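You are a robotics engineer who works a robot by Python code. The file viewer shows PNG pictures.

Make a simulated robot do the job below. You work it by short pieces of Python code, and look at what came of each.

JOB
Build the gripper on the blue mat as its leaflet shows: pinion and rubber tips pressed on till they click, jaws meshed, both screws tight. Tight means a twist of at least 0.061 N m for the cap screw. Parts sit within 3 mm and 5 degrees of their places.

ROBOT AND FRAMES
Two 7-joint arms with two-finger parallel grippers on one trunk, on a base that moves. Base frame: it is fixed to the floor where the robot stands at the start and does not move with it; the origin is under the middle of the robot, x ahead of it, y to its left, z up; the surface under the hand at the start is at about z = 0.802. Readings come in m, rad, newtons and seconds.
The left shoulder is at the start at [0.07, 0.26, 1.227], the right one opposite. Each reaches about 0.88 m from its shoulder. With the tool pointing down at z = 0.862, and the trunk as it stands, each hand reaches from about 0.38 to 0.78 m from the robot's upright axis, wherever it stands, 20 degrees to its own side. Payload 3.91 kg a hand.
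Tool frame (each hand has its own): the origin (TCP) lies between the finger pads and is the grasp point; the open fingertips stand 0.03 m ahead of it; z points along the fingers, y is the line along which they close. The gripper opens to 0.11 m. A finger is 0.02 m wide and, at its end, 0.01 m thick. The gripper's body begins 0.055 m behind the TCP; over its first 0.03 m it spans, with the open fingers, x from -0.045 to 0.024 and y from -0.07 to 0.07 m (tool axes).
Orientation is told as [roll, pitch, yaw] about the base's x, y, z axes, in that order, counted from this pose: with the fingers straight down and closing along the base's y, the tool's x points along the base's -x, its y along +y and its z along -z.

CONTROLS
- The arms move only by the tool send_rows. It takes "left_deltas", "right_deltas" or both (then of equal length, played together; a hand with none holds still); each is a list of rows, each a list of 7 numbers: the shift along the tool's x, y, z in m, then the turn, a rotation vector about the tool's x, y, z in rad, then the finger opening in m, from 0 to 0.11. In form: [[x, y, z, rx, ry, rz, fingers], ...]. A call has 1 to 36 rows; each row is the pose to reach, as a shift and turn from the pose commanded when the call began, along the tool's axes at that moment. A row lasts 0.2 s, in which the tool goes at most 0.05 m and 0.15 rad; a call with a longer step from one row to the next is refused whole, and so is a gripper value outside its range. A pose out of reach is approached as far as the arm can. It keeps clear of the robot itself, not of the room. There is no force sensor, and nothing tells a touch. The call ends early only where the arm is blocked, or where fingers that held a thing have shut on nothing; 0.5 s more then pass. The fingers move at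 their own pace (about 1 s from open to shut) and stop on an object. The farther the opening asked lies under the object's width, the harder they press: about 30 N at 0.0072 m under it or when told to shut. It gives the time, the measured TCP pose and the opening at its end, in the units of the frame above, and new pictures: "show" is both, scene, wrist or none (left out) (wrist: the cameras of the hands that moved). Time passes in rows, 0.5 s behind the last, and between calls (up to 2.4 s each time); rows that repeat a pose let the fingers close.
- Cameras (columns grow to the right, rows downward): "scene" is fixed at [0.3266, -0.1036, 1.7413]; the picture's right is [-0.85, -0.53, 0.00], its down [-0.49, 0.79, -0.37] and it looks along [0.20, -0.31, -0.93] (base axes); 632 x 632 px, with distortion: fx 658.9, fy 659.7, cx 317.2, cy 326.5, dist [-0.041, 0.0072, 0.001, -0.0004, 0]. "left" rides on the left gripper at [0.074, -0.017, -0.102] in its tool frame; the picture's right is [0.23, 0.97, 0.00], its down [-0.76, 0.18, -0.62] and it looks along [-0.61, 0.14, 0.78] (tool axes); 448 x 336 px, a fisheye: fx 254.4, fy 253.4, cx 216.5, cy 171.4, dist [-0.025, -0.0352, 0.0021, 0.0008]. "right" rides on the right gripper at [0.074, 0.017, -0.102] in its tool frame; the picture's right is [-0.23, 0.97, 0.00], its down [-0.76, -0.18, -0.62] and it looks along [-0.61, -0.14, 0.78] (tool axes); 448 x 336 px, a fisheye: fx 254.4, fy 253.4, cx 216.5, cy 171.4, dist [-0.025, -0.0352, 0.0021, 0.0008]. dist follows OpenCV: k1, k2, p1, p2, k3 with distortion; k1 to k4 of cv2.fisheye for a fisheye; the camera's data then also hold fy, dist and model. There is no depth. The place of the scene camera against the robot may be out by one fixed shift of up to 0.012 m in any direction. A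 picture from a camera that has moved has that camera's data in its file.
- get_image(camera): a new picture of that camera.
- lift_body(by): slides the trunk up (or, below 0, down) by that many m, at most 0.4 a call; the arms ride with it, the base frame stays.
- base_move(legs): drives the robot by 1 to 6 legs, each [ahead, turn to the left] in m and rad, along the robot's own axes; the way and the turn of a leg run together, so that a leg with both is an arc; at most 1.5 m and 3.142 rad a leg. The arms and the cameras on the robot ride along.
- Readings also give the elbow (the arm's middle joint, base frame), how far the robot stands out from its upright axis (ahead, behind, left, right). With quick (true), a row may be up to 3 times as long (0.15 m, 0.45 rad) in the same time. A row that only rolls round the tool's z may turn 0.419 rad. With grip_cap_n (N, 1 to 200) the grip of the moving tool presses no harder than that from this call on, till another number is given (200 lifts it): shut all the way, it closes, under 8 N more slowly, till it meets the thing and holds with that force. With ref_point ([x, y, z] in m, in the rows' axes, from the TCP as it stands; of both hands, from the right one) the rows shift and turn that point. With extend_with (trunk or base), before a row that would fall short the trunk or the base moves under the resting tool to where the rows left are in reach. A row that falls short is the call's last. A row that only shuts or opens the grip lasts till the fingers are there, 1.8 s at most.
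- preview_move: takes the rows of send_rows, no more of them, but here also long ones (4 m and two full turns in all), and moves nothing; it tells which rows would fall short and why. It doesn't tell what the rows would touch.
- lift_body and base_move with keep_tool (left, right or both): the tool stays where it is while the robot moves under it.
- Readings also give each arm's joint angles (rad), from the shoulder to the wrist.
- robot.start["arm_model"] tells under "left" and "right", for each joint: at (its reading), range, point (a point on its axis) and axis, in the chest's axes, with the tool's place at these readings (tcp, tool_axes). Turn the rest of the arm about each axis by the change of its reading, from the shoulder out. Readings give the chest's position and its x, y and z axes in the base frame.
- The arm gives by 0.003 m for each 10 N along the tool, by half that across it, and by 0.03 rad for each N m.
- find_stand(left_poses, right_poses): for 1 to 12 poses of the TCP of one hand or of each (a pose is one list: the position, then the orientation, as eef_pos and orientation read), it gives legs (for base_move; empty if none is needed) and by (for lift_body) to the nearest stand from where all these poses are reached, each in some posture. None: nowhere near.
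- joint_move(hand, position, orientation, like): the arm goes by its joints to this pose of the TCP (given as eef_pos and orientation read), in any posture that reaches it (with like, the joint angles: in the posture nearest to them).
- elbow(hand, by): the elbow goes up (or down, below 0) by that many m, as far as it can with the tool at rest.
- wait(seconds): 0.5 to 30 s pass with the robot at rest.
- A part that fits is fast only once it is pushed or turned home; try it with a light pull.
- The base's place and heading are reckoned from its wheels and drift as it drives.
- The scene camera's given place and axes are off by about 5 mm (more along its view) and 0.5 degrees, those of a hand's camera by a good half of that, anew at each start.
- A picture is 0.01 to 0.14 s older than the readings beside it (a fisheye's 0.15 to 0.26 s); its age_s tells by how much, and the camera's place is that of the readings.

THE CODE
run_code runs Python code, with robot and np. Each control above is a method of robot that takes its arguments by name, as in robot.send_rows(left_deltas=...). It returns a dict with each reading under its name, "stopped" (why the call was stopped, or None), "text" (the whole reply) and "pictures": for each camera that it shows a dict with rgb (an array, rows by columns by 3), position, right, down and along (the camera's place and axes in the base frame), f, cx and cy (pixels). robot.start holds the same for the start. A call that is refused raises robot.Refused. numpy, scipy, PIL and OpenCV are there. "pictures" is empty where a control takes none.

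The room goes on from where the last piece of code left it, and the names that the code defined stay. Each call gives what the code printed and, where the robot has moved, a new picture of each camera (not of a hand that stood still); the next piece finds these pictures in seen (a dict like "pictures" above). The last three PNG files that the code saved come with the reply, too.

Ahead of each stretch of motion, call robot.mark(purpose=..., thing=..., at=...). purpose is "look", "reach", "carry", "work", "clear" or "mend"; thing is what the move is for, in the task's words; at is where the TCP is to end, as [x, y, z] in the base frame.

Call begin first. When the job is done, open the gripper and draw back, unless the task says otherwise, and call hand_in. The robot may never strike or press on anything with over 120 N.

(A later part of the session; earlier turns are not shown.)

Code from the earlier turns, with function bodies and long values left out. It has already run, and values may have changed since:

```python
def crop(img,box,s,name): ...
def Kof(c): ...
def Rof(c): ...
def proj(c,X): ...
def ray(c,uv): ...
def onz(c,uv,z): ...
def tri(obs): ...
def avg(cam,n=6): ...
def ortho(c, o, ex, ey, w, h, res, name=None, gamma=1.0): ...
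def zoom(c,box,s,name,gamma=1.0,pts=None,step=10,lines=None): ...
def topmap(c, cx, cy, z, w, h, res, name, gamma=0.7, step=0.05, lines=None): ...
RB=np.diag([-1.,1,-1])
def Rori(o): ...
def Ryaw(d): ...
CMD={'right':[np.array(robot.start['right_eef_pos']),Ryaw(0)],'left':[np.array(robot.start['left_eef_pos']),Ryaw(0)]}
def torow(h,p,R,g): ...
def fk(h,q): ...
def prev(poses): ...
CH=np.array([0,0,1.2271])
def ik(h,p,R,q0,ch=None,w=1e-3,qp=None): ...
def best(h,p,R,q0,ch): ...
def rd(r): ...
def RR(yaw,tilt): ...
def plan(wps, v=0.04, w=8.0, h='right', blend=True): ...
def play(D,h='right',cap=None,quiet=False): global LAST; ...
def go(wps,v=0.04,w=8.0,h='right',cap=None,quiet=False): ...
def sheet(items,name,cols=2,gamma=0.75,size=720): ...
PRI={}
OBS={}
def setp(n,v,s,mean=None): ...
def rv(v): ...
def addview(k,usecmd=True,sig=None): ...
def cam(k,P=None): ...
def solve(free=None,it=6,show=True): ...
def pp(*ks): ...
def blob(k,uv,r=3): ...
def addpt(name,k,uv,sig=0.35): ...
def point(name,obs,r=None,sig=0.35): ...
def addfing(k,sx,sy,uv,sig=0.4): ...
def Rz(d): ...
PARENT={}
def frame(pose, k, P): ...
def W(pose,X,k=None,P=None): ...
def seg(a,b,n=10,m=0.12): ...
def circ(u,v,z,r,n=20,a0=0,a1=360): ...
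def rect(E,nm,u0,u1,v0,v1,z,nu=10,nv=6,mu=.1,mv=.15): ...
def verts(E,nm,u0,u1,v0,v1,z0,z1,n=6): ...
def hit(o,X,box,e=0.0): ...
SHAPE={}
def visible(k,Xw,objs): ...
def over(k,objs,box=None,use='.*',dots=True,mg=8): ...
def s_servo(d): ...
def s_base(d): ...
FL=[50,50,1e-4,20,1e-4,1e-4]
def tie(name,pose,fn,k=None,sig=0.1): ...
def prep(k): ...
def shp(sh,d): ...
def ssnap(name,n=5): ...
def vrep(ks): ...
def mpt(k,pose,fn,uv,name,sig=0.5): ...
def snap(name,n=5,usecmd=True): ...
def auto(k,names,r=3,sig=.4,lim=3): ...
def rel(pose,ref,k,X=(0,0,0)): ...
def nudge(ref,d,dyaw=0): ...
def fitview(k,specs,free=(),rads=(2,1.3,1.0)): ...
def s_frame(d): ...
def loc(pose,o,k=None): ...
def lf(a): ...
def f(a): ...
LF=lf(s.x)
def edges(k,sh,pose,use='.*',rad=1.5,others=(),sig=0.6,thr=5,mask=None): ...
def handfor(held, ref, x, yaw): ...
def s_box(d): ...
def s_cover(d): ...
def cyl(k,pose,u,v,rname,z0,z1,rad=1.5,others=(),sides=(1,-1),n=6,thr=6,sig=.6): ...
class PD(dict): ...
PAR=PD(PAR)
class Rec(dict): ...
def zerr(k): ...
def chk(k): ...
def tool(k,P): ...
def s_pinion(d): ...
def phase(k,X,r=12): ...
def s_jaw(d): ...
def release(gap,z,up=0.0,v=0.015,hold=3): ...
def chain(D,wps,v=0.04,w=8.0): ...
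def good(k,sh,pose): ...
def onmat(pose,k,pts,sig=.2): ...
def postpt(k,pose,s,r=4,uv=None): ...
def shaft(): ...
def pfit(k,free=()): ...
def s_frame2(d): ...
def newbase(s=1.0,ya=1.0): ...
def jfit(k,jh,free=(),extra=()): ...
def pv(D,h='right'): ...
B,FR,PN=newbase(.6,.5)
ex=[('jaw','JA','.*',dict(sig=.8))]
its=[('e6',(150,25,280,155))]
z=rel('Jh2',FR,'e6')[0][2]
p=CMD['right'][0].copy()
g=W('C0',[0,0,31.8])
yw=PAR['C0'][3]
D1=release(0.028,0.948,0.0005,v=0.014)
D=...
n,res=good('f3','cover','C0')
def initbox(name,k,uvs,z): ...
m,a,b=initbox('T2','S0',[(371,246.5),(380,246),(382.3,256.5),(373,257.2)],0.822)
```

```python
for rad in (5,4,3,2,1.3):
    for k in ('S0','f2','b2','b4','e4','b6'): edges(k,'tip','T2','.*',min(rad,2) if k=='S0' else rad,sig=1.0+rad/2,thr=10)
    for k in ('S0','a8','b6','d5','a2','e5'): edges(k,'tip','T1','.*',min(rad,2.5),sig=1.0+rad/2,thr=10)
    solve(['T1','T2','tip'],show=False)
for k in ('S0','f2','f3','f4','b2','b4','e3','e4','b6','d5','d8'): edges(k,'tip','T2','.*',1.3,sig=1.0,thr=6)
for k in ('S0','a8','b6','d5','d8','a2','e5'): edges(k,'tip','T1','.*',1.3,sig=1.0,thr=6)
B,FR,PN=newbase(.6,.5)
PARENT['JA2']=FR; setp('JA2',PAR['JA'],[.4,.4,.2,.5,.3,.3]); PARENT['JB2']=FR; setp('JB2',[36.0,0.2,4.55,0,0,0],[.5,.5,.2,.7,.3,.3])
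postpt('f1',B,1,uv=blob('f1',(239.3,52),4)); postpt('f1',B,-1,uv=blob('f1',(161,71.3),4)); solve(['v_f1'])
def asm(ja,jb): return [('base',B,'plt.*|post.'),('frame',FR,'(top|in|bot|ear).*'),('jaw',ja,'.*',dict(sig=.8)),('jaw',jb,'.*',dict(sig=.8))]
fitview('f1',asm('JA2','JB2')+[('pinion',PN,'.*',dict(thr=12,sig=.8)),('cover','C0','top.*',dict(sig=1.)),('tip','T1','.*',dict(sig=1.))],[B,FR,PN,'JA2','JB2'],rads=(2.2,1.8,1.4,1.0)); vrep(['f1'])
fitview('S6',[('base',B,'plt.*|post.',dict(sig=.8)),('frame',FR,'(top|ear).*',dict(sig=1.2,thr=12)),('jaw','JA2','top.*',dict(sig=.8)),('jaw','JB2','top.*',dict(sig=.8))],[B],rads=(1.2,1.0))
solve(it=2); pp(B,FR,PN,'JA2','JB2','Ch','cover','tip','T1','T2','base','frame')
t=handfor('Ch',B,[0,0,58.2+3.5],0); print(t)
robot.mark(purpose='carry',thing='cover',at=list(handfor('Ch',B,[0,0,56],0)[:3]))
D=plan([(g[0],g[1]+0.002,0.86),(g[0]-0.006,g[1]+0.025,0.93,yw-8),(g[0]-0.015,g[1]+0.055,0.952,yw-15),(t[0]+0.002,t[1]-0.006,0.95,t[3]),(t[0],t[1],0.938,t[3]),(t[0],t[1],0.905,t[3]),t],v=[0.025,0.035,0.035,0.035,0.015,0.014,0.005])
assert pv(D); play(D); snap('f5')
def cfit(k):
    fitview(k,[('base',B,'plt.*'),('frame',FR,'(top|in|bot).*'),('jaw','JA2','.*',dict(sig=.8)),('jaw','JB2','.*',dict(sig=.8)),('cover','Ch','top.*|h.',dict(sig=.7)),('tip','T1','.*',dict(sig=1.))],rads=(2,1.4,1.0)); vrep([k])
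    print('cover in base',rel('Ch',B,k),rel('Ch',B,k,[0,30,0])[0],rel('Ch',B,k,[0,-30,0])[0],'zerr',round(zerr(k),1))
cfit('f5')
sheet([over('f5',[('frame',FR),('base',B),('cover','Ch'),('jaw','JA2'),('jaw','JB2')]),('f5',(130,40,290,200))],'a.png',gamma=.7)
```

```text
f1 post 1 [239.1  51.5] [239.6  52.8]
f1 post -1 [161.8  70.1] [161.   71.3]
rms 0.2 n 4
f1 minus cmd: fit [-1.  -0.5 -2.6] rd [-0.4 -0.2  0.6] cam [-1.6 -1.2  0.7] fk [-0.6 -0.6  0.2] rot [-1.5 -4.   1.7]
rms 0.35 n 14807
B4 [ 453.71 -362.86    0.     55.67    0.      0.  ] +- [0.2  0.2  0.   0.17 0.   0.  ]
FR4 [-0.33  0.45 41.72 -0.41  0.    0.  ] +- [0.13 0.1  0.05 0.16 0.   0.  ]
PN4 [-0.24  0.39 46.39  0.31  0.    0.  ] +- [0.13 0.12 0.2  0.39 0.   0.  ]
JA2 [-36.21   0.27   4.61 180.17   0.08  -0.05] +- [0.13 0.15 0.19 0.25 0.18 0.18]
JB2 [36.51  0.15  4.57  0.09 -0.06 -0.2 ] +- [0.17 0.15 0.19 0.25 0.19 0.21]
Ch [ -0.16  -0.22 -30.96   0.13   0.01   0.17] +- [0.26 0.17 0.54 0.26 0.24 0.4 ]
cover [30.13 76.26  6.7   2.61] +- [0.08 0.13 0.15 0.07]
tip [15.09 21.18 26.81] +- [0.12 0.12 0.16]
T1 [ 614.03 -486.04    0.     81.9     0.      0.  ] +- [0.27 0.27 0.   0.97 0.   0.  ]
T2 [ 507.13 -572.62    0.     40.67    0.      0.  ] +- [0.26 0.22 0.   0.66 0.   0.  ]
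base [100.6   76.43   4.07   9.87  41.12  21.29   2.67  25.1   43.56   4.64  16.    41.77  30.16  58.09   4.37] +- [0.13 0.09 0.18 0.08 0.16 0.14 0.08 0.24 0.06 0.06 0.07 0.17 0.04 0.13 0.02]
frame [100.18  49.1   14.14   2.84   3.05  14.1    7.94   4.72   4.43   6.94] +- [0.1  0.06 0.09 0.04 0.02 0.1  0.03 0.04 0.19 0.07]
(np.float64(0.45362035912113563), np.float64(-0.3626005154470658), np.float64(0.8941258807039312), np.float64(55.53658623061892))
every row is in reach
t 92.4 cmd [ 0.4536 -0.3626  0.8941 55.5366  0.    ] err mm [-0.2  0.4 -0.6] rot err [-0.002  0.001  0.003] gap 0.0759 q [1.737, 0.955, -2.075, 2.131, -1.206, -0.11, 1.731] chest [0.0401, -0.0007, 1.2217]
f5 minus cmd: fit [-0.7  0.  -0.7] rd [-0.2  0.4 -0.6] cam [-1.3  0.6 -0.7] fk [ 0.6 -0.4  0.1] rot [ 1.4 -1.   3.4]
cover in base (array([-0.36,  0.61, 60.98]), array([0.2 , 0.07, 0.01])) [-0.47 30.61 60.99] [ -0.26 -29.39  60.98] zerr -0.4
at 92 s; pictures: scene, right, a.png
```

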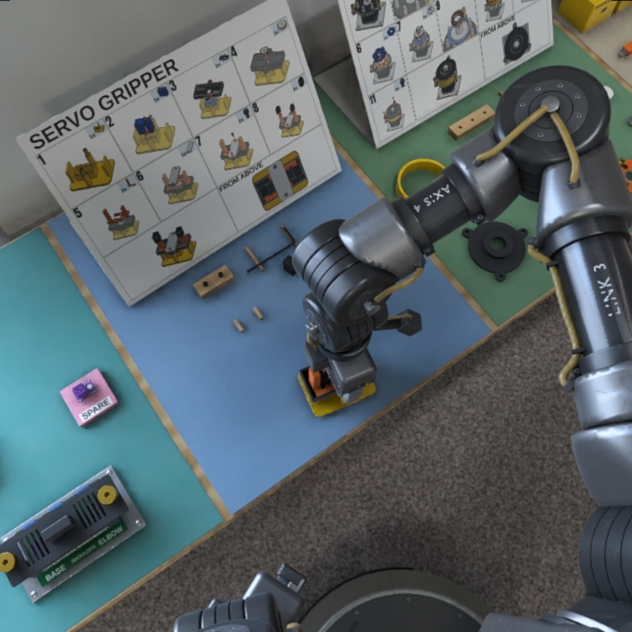

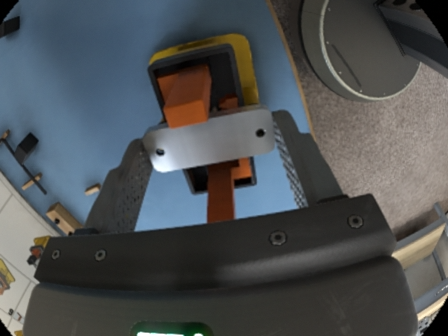

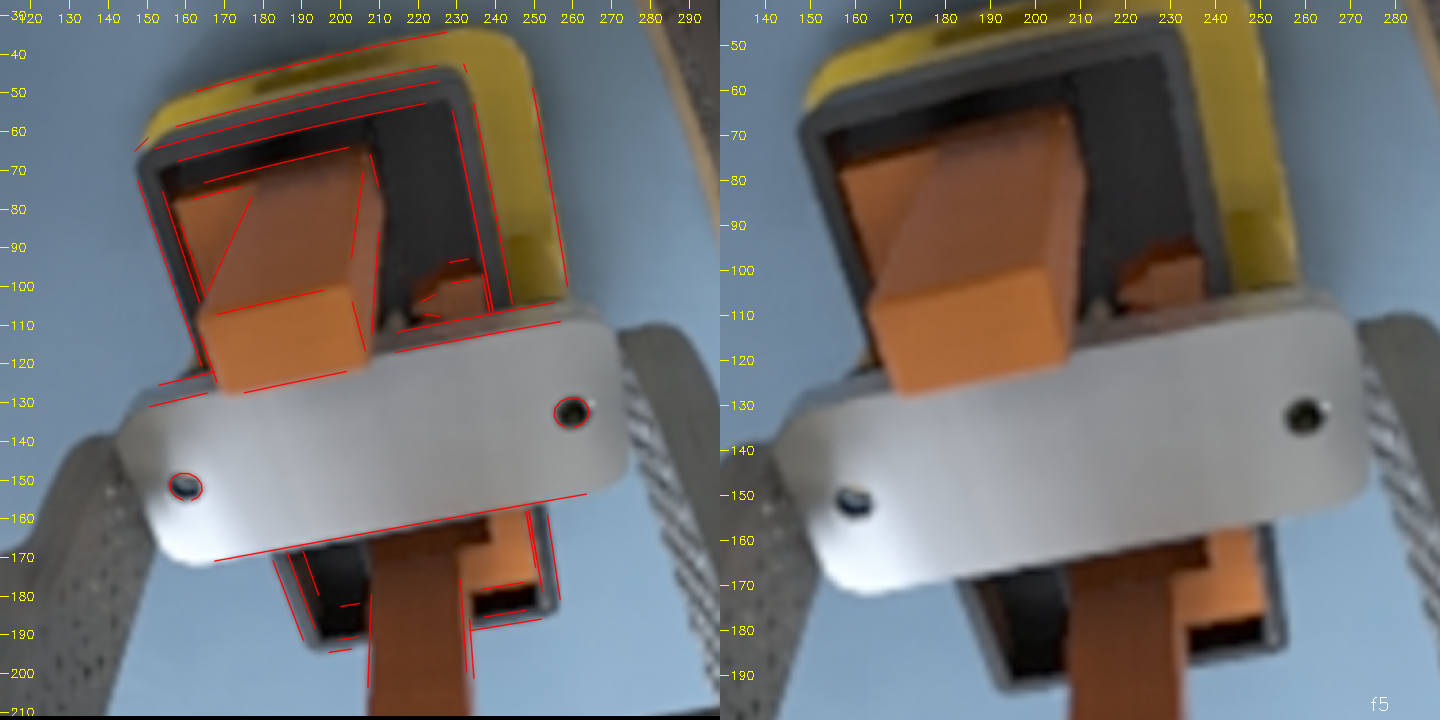

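```python
go([nudge(B,[0.25,-0.4,-1.2],-0.15),nudge(B,[0.25,-0.4,-5.3],-0.15)],v=[0.0012,0.0012]); snap('f6'); cfit('f6')
sheet([over('f6',[('frame',FR),('base',B),('cover','Ch'),('jaw','JA2'),('jaw','JB2')]),('f6',(130,40,290,200))],'a.png',gamma=.7)
```

```text
t 93.7 cmd [ 0.4541 -0.3626  0.8888 55.3866  0.    ] err mm [-0.5  0.  -1. ] rot err [-0.001  0.001 -0.005] gap 0.0759 q [1.724, 0.953, -2.077, 2.126, -1.199, -0.119, 1.735] chest [0.04, -0.0004, 1.2217]
f6 minus cmd: fit [-0.5 -0.4  0.4] rd [-0.5  0.  -1. ] cam [-1.5 -1.   0. ] fk [-0.9  0.   0.5] rot [ 1.2 -1.8 -2.3]
cover in base (array([-0.34, -0.24, 56.85]), array([-0.28,  0.06, -0.04])) [-0.19 29.76 56.83] [ -0.48 -30.24  56.87] zerr -0.2
at 94 s; pictures: scene, right, a.png
```

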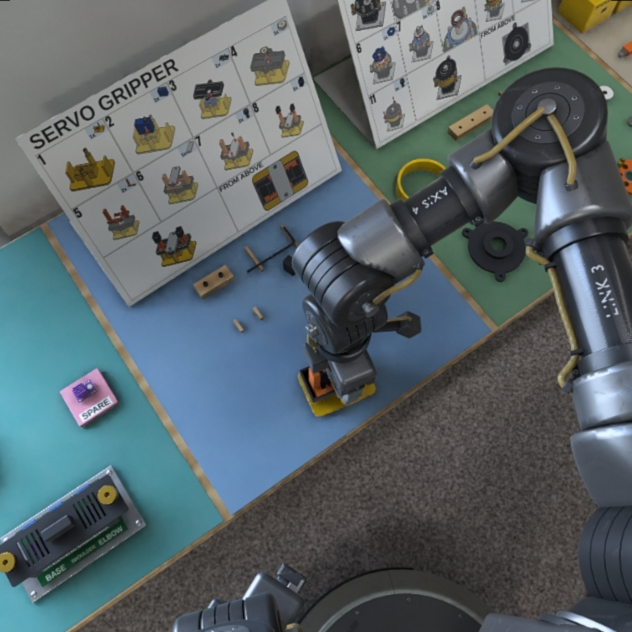

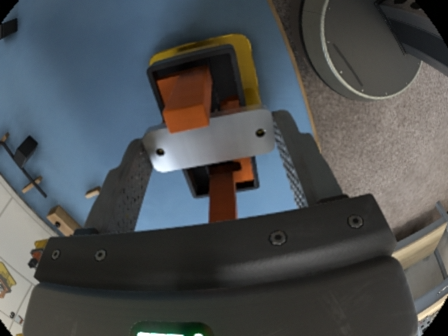

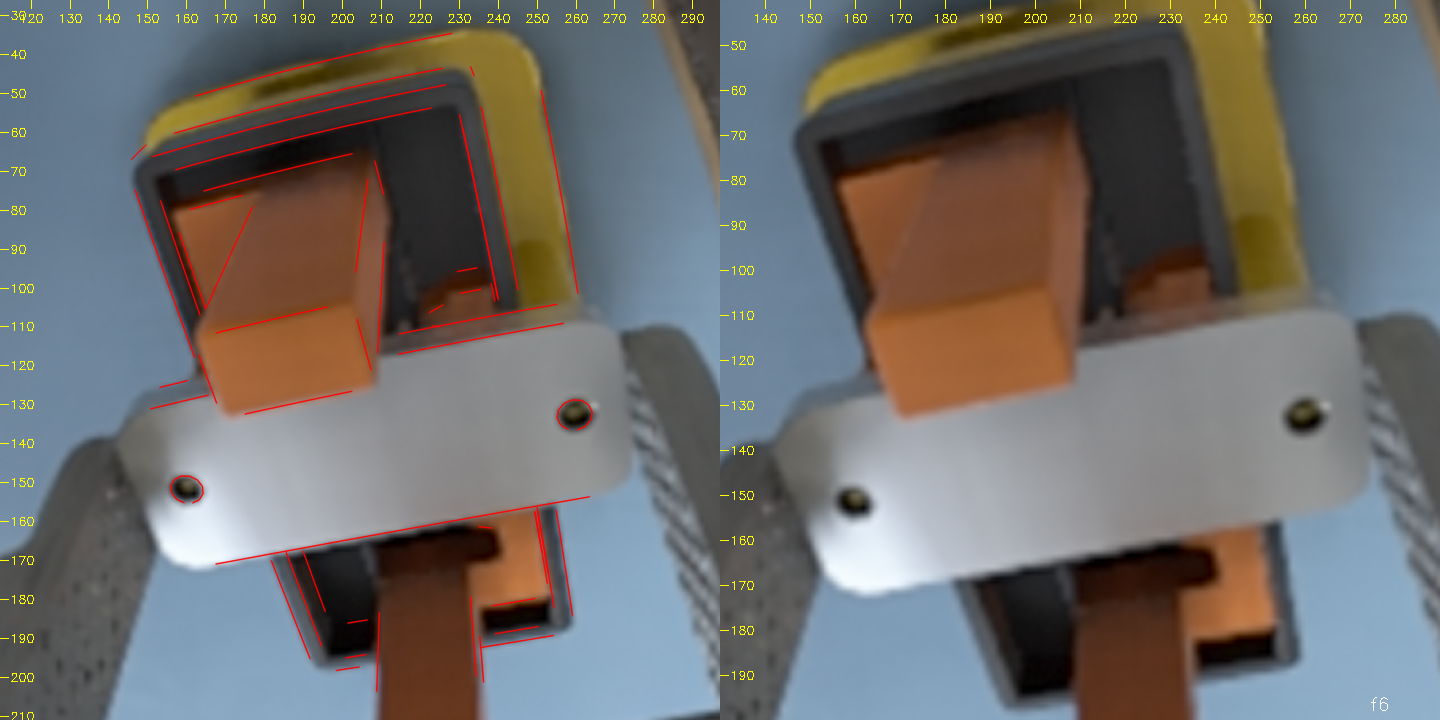

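```python
go([nudge(B,[0.1,0.1,-2.4])],v=0.0012); snap('f7'); cfit('f7')
for k in ('e5','f1','e7'): auto(k,['sc1','sc2'],r=4,sig=.5)
solve(['sc1','sc2']); pp('sc1','sc2')
def around(k,X,r): 
    m=proj(cam(k),X)[0].astype(int); return (k,(m[0]-r,m[1]-r,m[0]+r,m[1]+r))
m=(PAR['sc1']+PAR['sc2'])/2e3
sheet([around(k,m,28) for k in ('S0','a2','e5','e7')],'a.png',gamma=.6)
m=np.array([0.622,-0.375,0.805])
sheet([around(k,m,r) for k,r in (('S0',25),('d4',45),('a2',30),('e7',30))],'b.png',gamma=.7)
```

```text
t 94.4 cmd [ 0.4541 -0.3625  0.8864 55.3866  0.    ] err mm [-0.4 -0.1  1.4] rot err [ 0.001 -0.001 -0.005] gap 0.0759 q [1.723, 0.953, -2.075, 2.122, -1.197, -0.119, 1.731] chest [0.0395, -0.0001, 1.2218]
f7 minus cmd: fit [-0.8 -0.   1.7] rd [-0.4 -0.1  1.4] cam [-1.4 -1.1  2.4] fk [0.3 0.2 3.4] rot [ 2.8 -2.6 -1.8]
cover in base (array([-0.04,  0.34, 55.74]), array([-0.26, -0.04, -0.02])) [ 0.1  30.34 55.73] [ -0.17 -29.66  55.75] zerr 2.4
e5 sc1 [ 0.  -0.2]
e5 sc2 [ 0.1 -0.2]
f1 sc1 [ 0.1 -0.1]
f1 sc2 [ 0.1 -0. ]
e7 sc1 [-0.2 -0.2]
e7 sc2 [-0.1 -0.3]
rms 0.21 n 24
sc1 [ 708.05 -387.28  819.5 ] +- [1.07 0.32 0.87]
sc2 [ 696.92 -412.82  819.61] +- [1.09 0.35 0.91]
at 94 s; pictures: scene, a.png, b.png
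```

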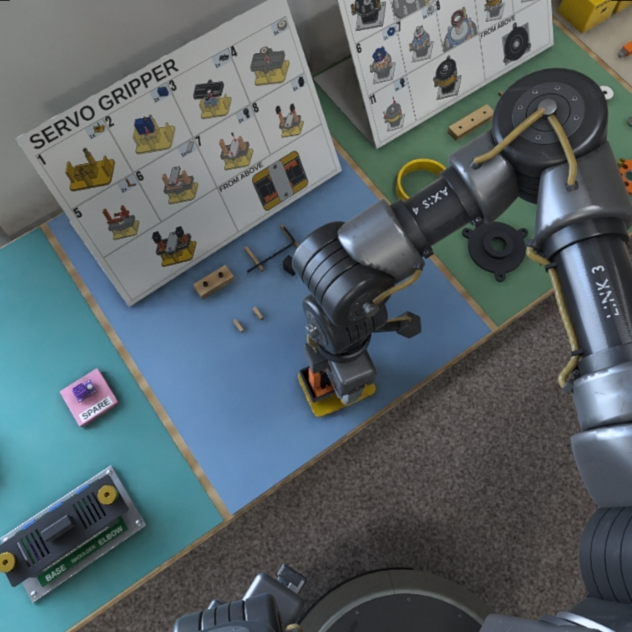

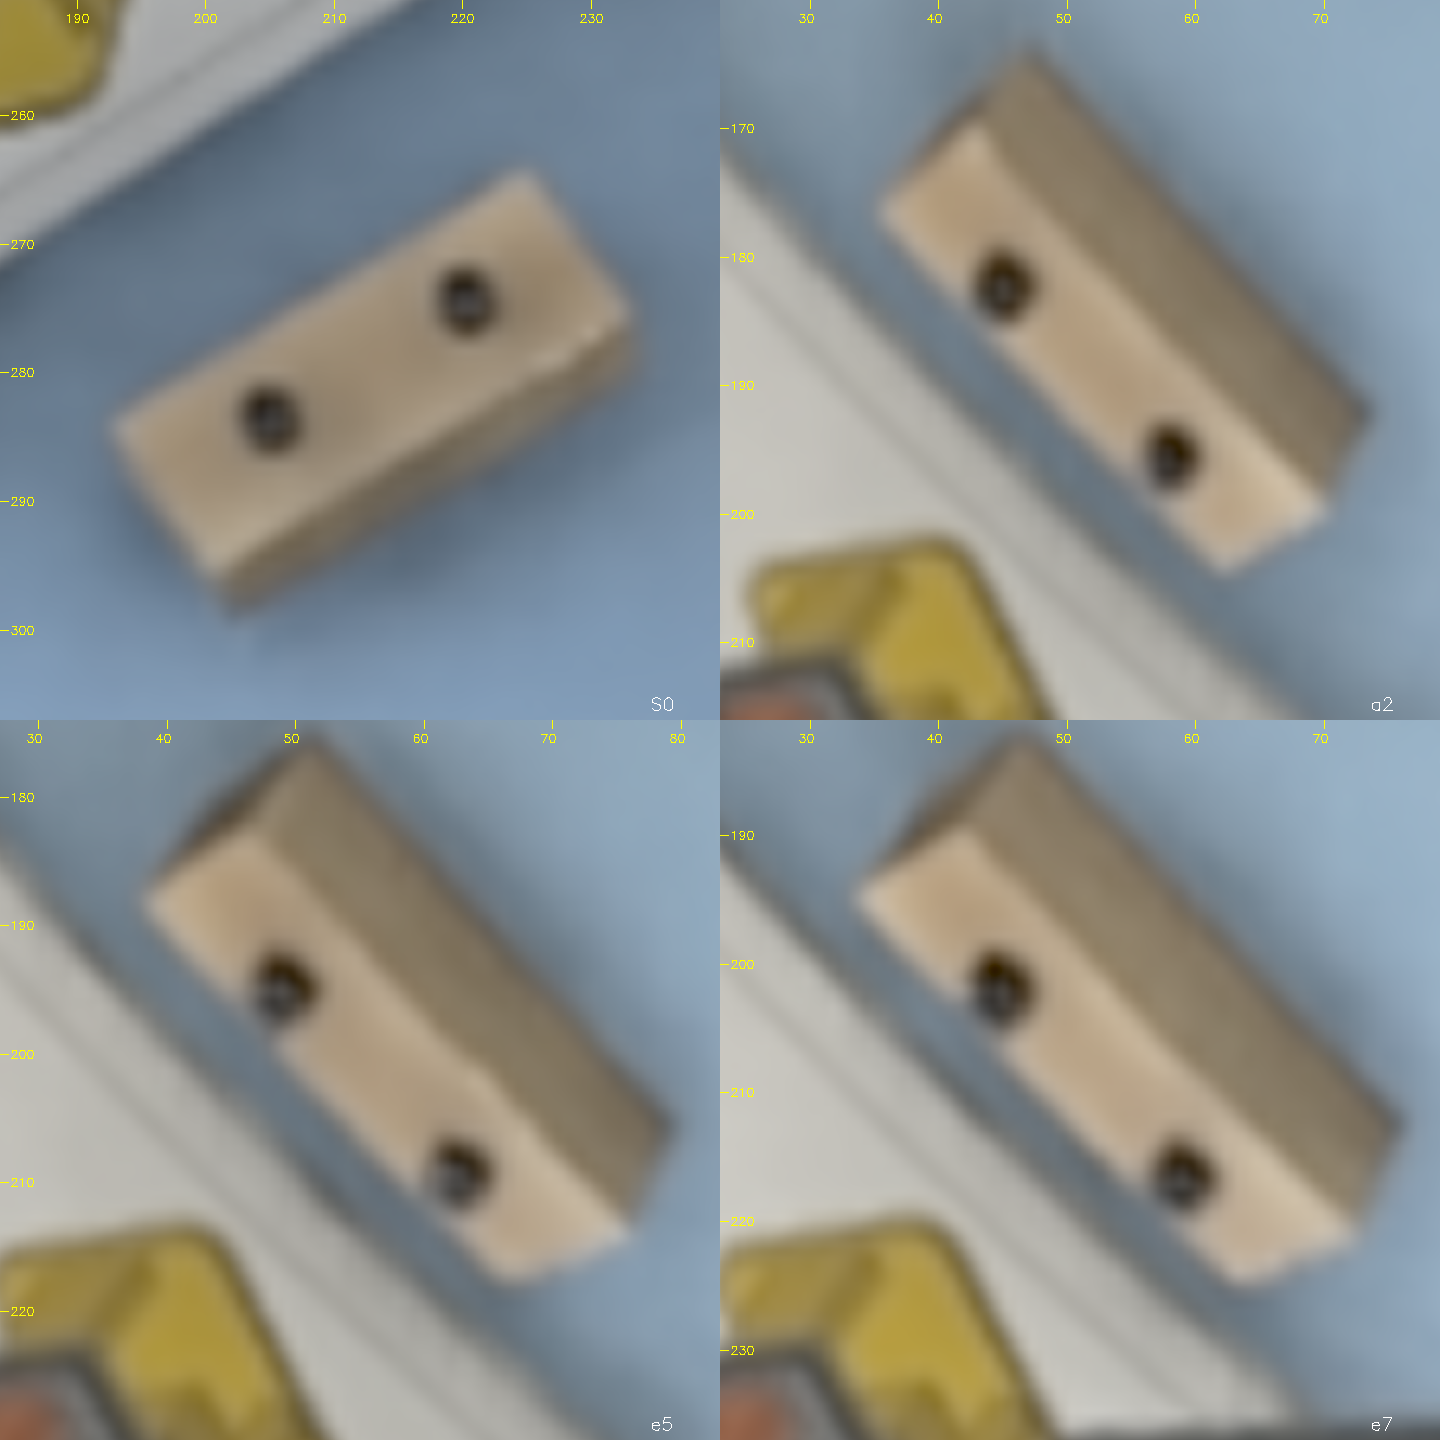

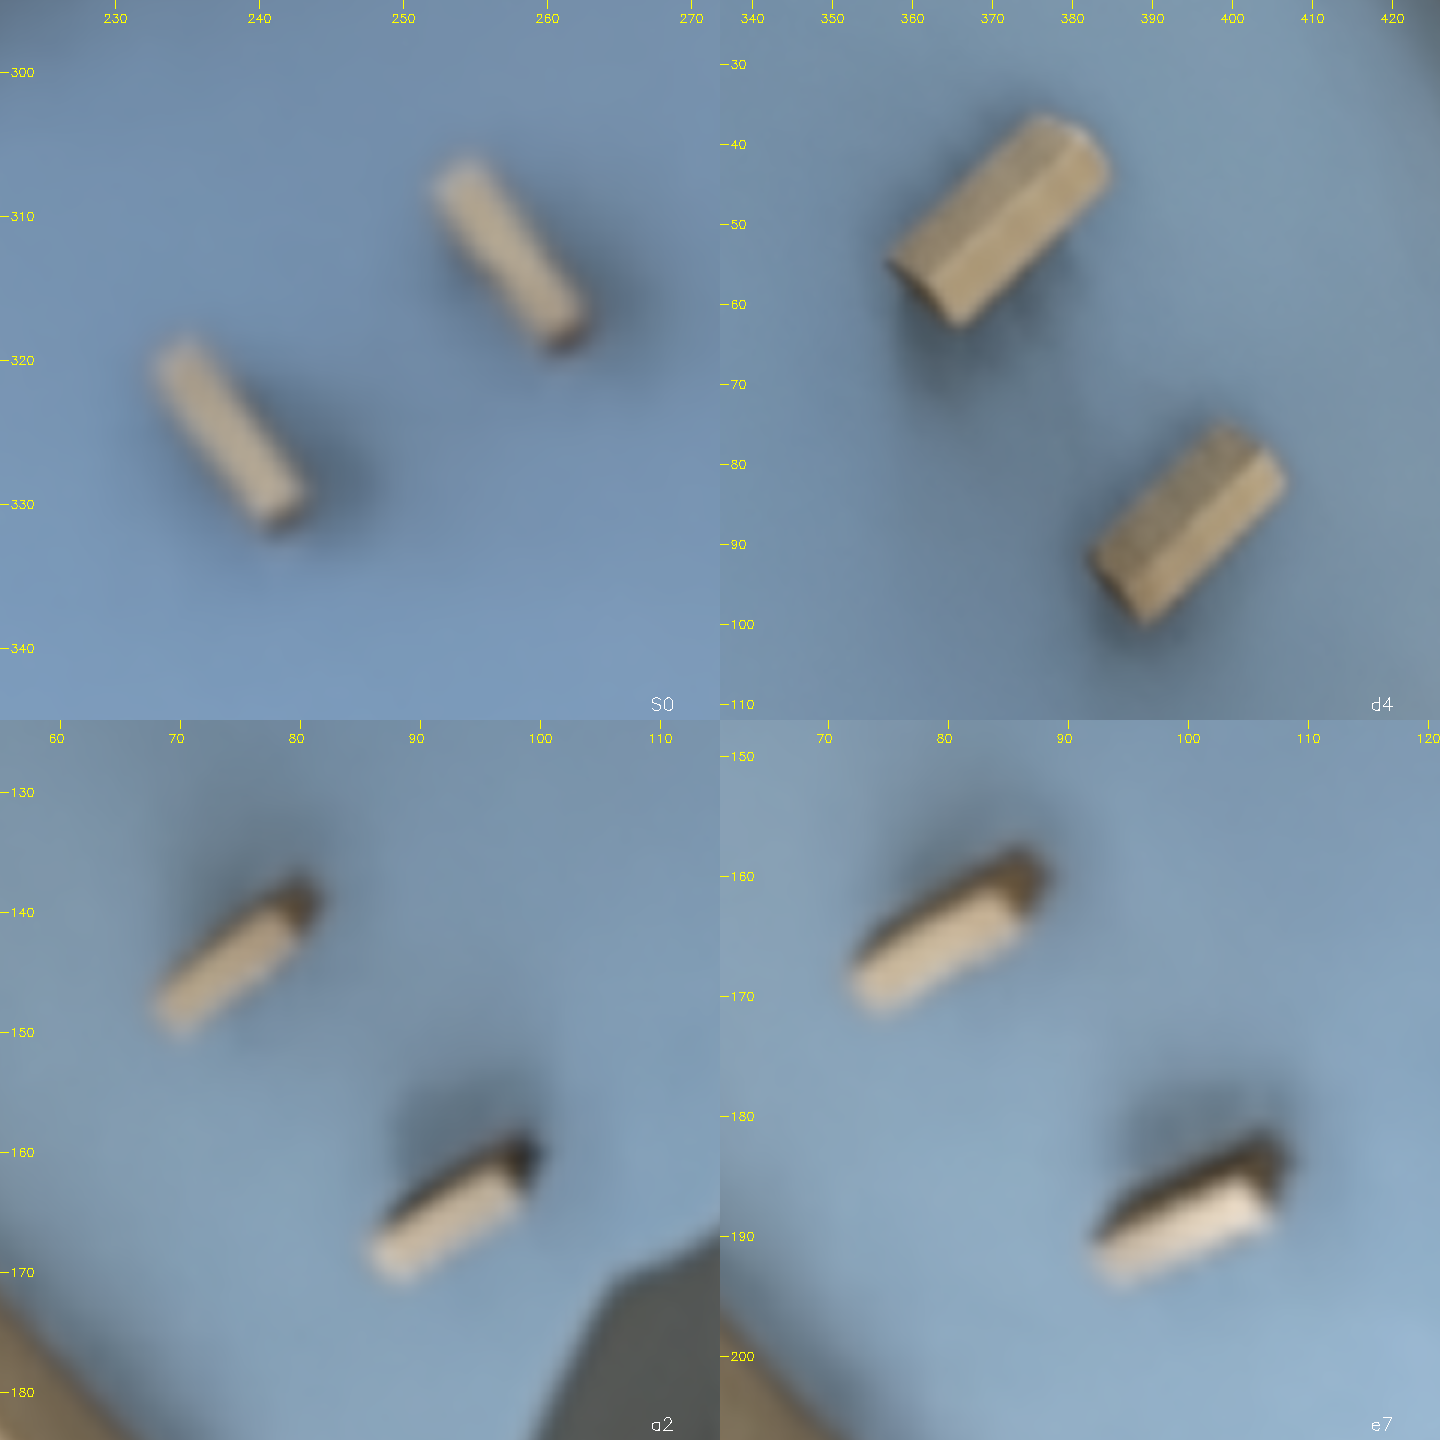

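```python
SHAPE['block']=s_box; SHAPE['rest']=s_box
m=(PAR['sc1']+PAR['sc2'])/2; d=PAR['sc1']-PAR['sc2']; setp('K0',[m[0]-1,m[1],0,np.degrees(np.arctan2(d[1],d[0])),0,0],FL); setp('block',[56,22,16],2)
setp('rest',[22,6,6],1.5)
for n,uv in (('R1',(237.8,325)),('R2',(257.5,312.3))):
    X=onz(cam('S0'),uv,0.8075)*1e3; setp(n,[X[0],X[1],0,-22,0,0],FL)
for rad in (2,1.5,1.1):
    for k in ('S0','a1','a2','e5','e7','f1'): edges(k,'block','K0','.*',rad,sig=1.0)
    for k in ('S0','a1','a2','a3','e5','e7','f1','d2','d3','d4','c1'):
        for n in ('R1','R2'): edges(k,'rest',n,'.*' if k[0] in 'cd' else 'top.*',rad,sig=1.2,thr=8)
    solve(['block','K0','rest','R1','R2'],show=False)
pp('block','K0','rest','R1','R2')
p=CMD['right'][0].copy(); s1=W('K0',[14,0,PAR['block'][2]+30.7]); yw=PAR['K0'][3]+180; print(s1)
D1=release(0.088,0.946,0.001,v=0.015)
D=chain(D1,[(p[0]+0.03,p[1]-0.003,0.952,80,0.07),(s1[0]-0.025,s1[1]+0.003,0.915,yw-5,0.024),(s1[0],s1[1],0.89,yw,0.024),(s1[0],s1[1],0.866,yw,0.024)],v=[0.025,0.035,0.02,0.008],w=8.4)
assert pv(D)
robot.mark(purpose='clear',thing='cover',at=[p[0],p[1],0.946]); play(D1); snap('g1'); PRI['v_g1'][1][:]=[1.5,1.5,4,6,6,8]
robot.mark(purpose='reach',thing='first screw',at=s1.tolist()); play(D[len(D1):]); snap('g2'); ssnap('S7')
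sheet([('g1',(130,10,300,180)),over('g2',[('block','K0')])],'a.png',gamma=.7)
```

```text
block [59.61 23.98 15.77] +- [0.28 0.51 0.33]
K0 [ 702.48 -399.8     0.     67.43    0.      0.  ] +- [0.35 0.16 0.   0.64 0.   0.  ]
rest [21.64  4.9   7.44] +- [0.17 0.15 0.14]
R1 [ 629.44 -360.08    0.    -22.51    0.      0.  ] +- [0.11 0.12 0.   0.95 0.   0.  ]
R2 [ 615.51 -393.4     0.    -22.68    0.      0.  ] +- [0.11 0.13 0.   1.18 0.   0.  ]
[ 0.7079 -0.3869  0.8479]
right hand would fall short: row 30, 31, 32, 33, 34, 35 (row 30: joint 5, 7 at its end (1 is at the shoulder); short by 0.001 m and 0.942 rad; another posture of the arm reaches the last pose; with extend_with the robot looks for a place from which the rows are in reach)
Traceback (most recent call last):
  File "code60", line 16, in <module>
    assert pv(D)
           ~~^^^
AssertionError
at 94 s; pictures: scene
```

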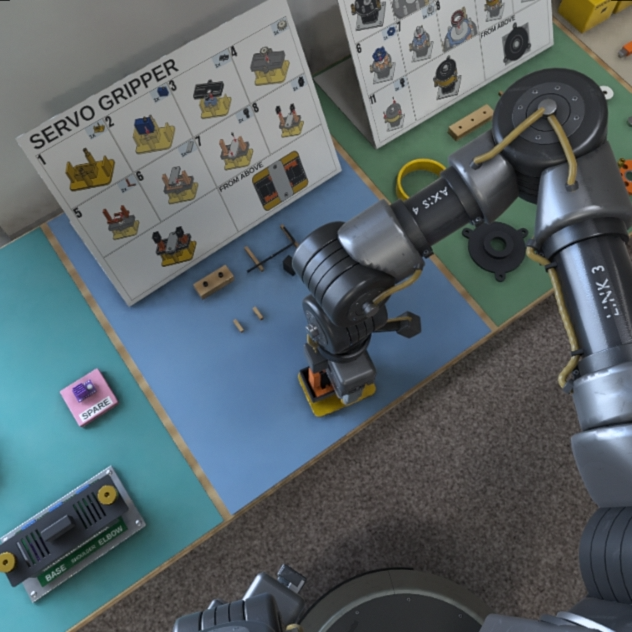

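```python
for yw in (67.4,120,200,225):
    D=chain(D1,[(p[0]+0.03,p[1]-0.003,0.95,min(80,yw-8),0.07),(s1[0]-0.025,s1[1]+0.003,0.905,yw-2,0.024),(s1[0],s1[1],0.885,yw,0.024),(s1[0],s1[1],0.848,yw,0.024)],v=[0.025,0.035,0.02,0.008],w=8.4)
    print(yw); pv(D)
for z in (0.848,0.89):
    q,e,m=best('right',np.array([s1[0],s1[1],z]),Ryaw(247),np.array([1.67,0.5,-2.1,1.,-1.01,0.3,-2]),CH+[0.04,0,-0.005]); print(q,e,m)
```

```text
67.4
every row is in reach
120
every row is in reach
200
every row is in reach
225
every row is in reach
[ 1.5114  0.3438 -2.2023  0.6044 -1.1143  0.4853 -2.3464] 1.6400400448902942e-05 0.35176185290193507
[ 1.6131  0.3833 -2.2223  0.7295 -1.1435  0.4876 -2.2993] 1.4201216020127366e-05 0.3225777271225787
at 94 s; pictures: scene
```

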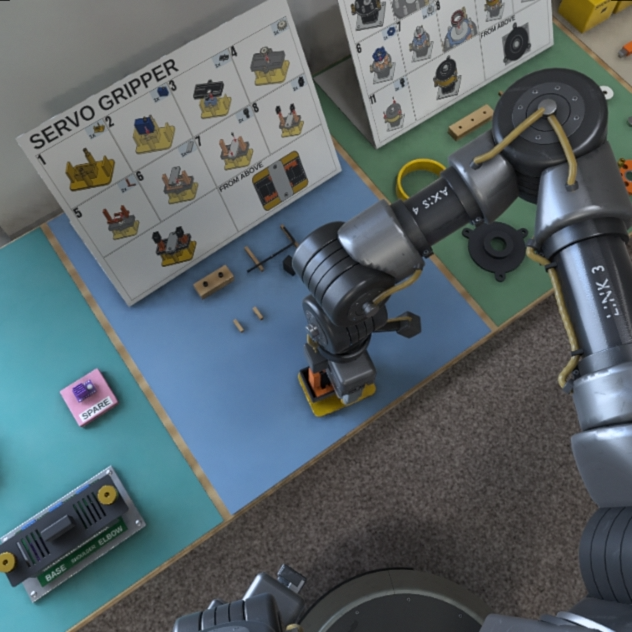

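```python
yw=225.
D=chain(D1,[(p[0]+0.03,p[1]-0.003,0.95,80,0.07),(s1[0]-0.025,s1[1]+0.003,0.905,yw-2,0.024),(s1[0],s1[1],0.885,yw,0.024),(s1[0],s1[1],0.864,yw,0.024)],v=[0.025,0.035,0.02,0.008],w=8.4)
assert pv(D)
robot.mark(purpose='clear',thing='cover',at=[p[0],p[1],0.946]); play(D1); snap('g1'); PRI['v_g1'][1][:]=[1.5,1.5,4,6,6,8]
robot.mark(purpose='reach',thing='first screw',at=s1.tolist()); play(D[len(D1):]); snap('g2'); ssnap('S7')
sheet([('g1',(130,10,300,180)),over('g2',[('block','K0')])],'a.png',gamma=.7)
```

```text
every row is in reach
t 96.2 cmd [ 0.4541 -0.3625  0.946  55.3866  0.088 ] err mm [ 0.3 -0.   0.1] rot err [ 0.001 -0.001 -0.005] gap 0.0876 q [1.854, 0.979, -2.018, 2.192, -1.307, 0.007, 1.787] chest [0.0397, -0.0003, 1.2217]
t 101.7 cmd [  0.7079  -0.3869   0.864  225.       0.024 ] err mm [ 0.1 -0.4 -0.8] rot err [-0.003  0.004 -0.001] gap 0.0258 q [1.567, 0.361, -2.253, 0.682, -1.096, 0.51, -1.906] chest [0.0401, -0.0004, 1.2212]
at 102 s; pictures: scene, right, a.png
```

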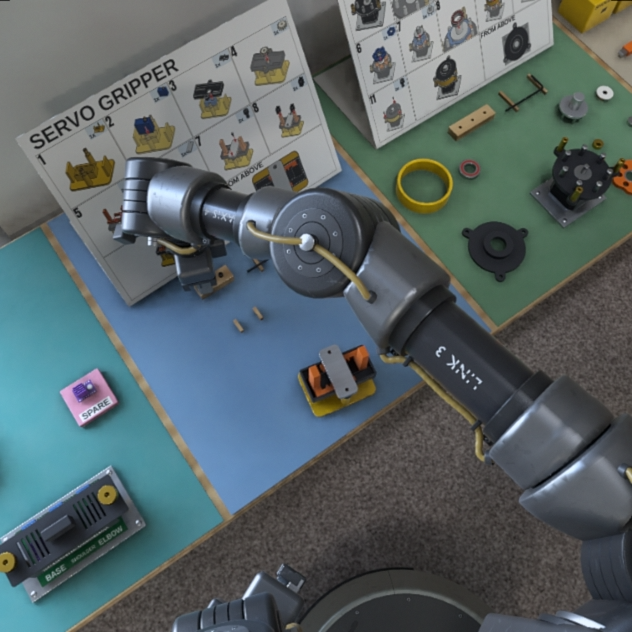

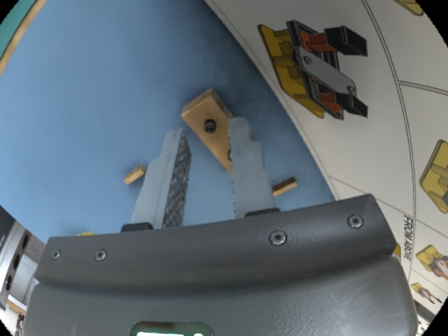

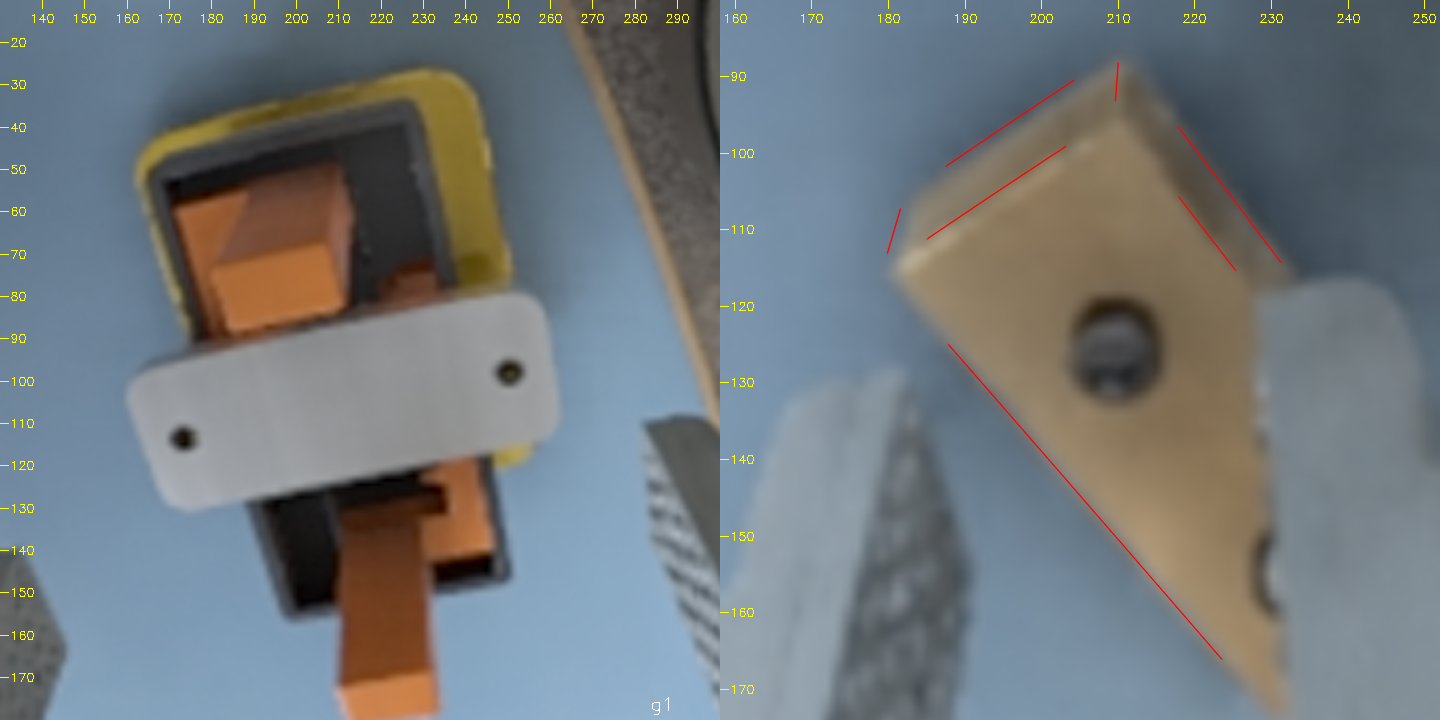

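```python
def s_screw(d):
    r,h,rs,L=d; E={}   # origin under the head; local +x points away from the camera
    E['far']=circ(0,0,h,r,11,-90,60); E['near']=circ(0,0,0,r,11,90,240); E['tip']=circ(0,0,-L,rs,7,105,225)
    E['sl']=seg(Rz(255)@[rs,0,-L],Rz(255)@[rs,0,-5],4); E['sr']=seg(Rz(75)@[rs,0,-L],Rz(75)@[rs,0,-5],4)
    return E,[]
SHAPE['screw']=s_screw; setp('screw',[3.5,4,2,10],[.4,.6,.1,3])
setp('Q1',[s1[0]*1e3,s1[1]*1e3,15.8,225,0,0],[5,5,1.5,1e-4,1e-4,1e-4])
OBS['q1z']=lambda P:np.array([(P['Q1'][2]-P['block'][2])/0.1]); 
tie('sc1','Q1',lambda P:[0,0,P['screw'][1]/2],sig=.3)
fitview('g2',[('block','K0','.*',dict(sig=.8)),('screw','Q1','far|near',dict(thr=10))],['K0','block','Q1','screw','sc1'],rads=(2,1.5,1.2,1.0))
solve(it=2); pp('block','K0','Q1','screw','fing','mat'); vrep(['g2'])
sheet([over('g2',[('block','K0')]),over('g2',[('screw','Q1')],use='far|near')],'a.png',gamma=.7)
o,e1,e2=LF; im=ortho(cam('g2'),o+e1*0.107+e2*0.05,e1,-e2,0.1,0.095,0.0001,'b.png',0.55)
```

```text
rms 0.34 n 16644
block [59.55 23.95 15.84] +- [0.26 0.31 0.3 ]
K0 [ 702.43 -399.84    0.     67.37    0.      0.  ] +- [0.36 0.29 0.   0.48 0.   0.  ]
Q1 [ 707.54 -387.18   15.85  225.      0.      0.  ] +- [0.39 0.35 0.31 0.   0.   0.  ]
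screw [ 4.    4.58  2.   10.  ] +- [0.13 0.46 0.1  3.  ]
fing [ 9.62 29.7   0.71] +- [0.1  0.45 0.1 ]
mat [801.47] +- [0.43]
g2 minus cmd: fit [-0.4 -0.3 -0.2] rd [ 0.1 -0.4 -0.8] cam [-1.1 -1.8  0.2] fk [ 0.5 -0.5  0.9] rot [-0.2  2.6 -1. ]
at 102 s; pictures: a.png, b.png
```

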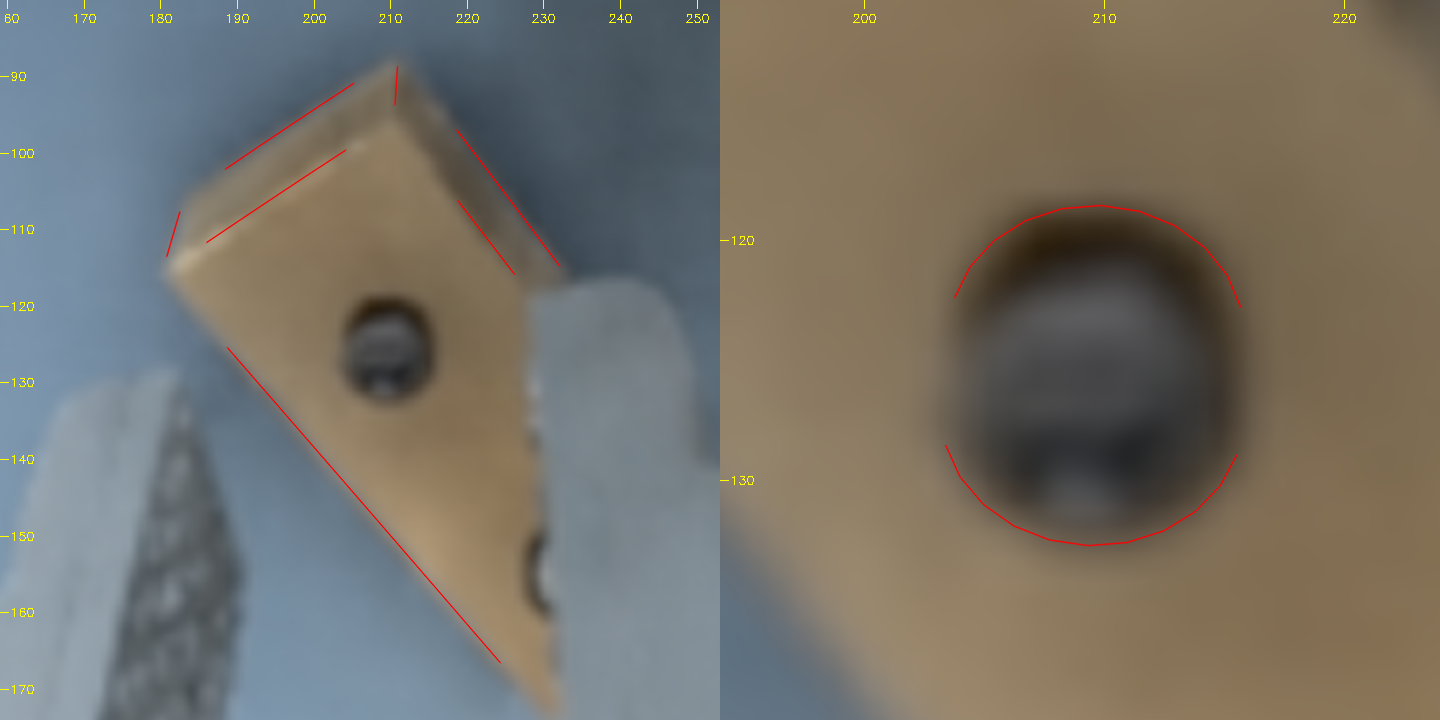

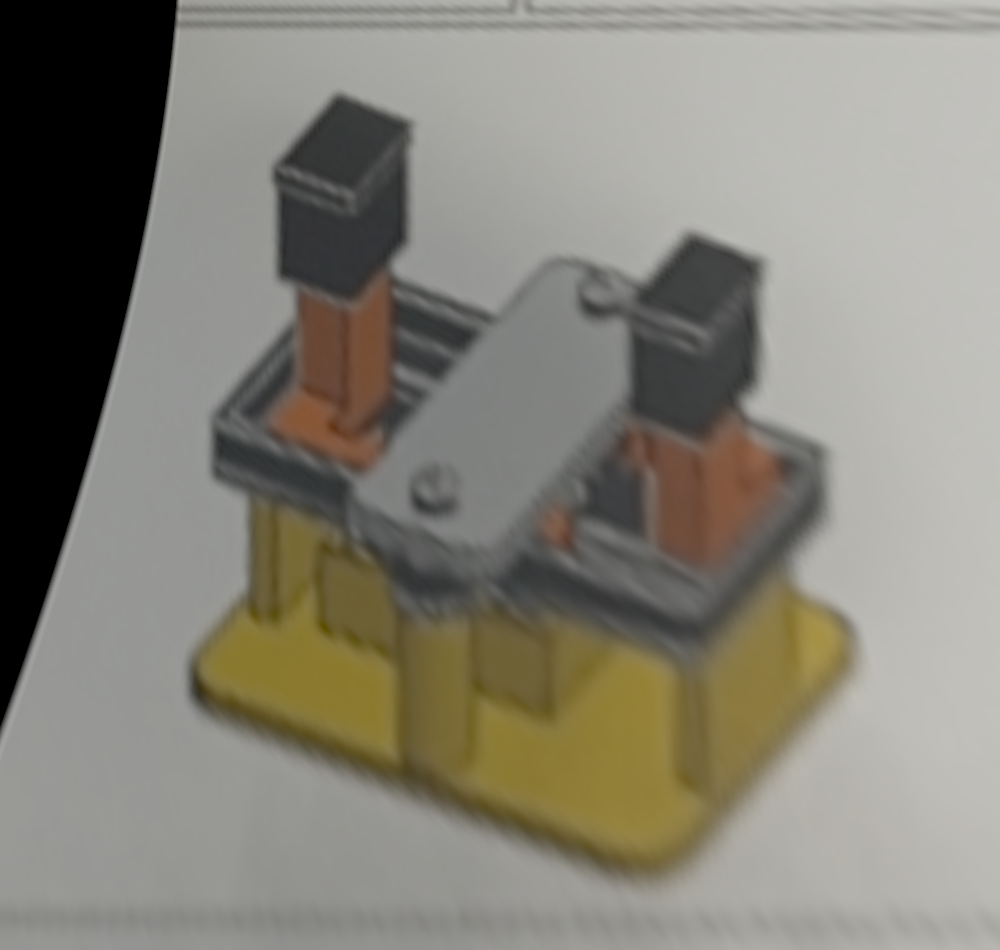

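```python
s1=W('Q1',[0,0,30.6]); print(s1)
go([(s1[0]+0.0002,s1[1]+0.0002,s1[2]+0.004,yw,0.018),(s1[0]+0.0002,s1[1]+0.0002,s1[2],yw,0.018)],v=[0.006,0.002]); snap('g3')
fitview('g3',[('block','K0','.*',dict(sig=.8)),('screw','Q1','far|near',dict(thr=10)),('rest','R1','.*',dict(sig=1.2))]); vrep(['g3']); n,res=good('g3','screw','Q1')
def inhand(pose,k,X=(0,0,0)):
    p,Rt=tool(k,PAR); return ((W(pose,X,k)-p)@(Rt@RB)*1e3).round(2)
x=inhand('Q1','g3'); print(x,zerr('g3'))
its=[over('g3',[('screw','Q1'),('block','K0')],box=(175,100,245,170),use='far|near|top.*')]
if n>15 and res<.5 and abs(x[0])<1.2 and abs(x[1])<1.2 and x[2]>-31.4:
    go([(None,None,None,None,0.0)],cap=20); snap('g4'); its.append(('g4',(175,100,245,170)))
sheet(its,'a.png',gamma=.7)
```

```text
[ 0.7075 -0.3872  0.8479]
t 103.1 cmd [  0.7077  -0.387    0.8479 225.       0.018 ] err mm [ 0.7 -0.2 -0.6] rot err [-0.004  0.004 -0.001] gap 0.0202 q [1.532, 0.344, -2.267, 0.642, -1.07, 0.524, -1.906] chest [0.0398, -0.0001, 1.2213]
g3 minus cmd: fit [-0.3  0.  -0.1] rd [ 0.7 -0.2 -0.6] cam [-0.9 -1.1  1.3] fk [0.1 0.2 1. ] rot [-1.5  0.1 -6.4]
('e', 'g3', 'screw', 'Q1') 21 0.32
[  0.06   0.17 -30.52] 0.5422316394859683
t 104.2 cmd [  0.7077  -0.387    0.8479 225.       0.    ] err mm [ 1.1 -0.5 -0.6] rot err [-0.002  0.004 -0.003] gap 0.0072 q [1.532, 0.344, -2.267, 0.641, -1.068, 0.524, -1.906] chest [0.04, -0.0003, 1.2212]
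at 104 s; pictures: scene, right, a.png
```

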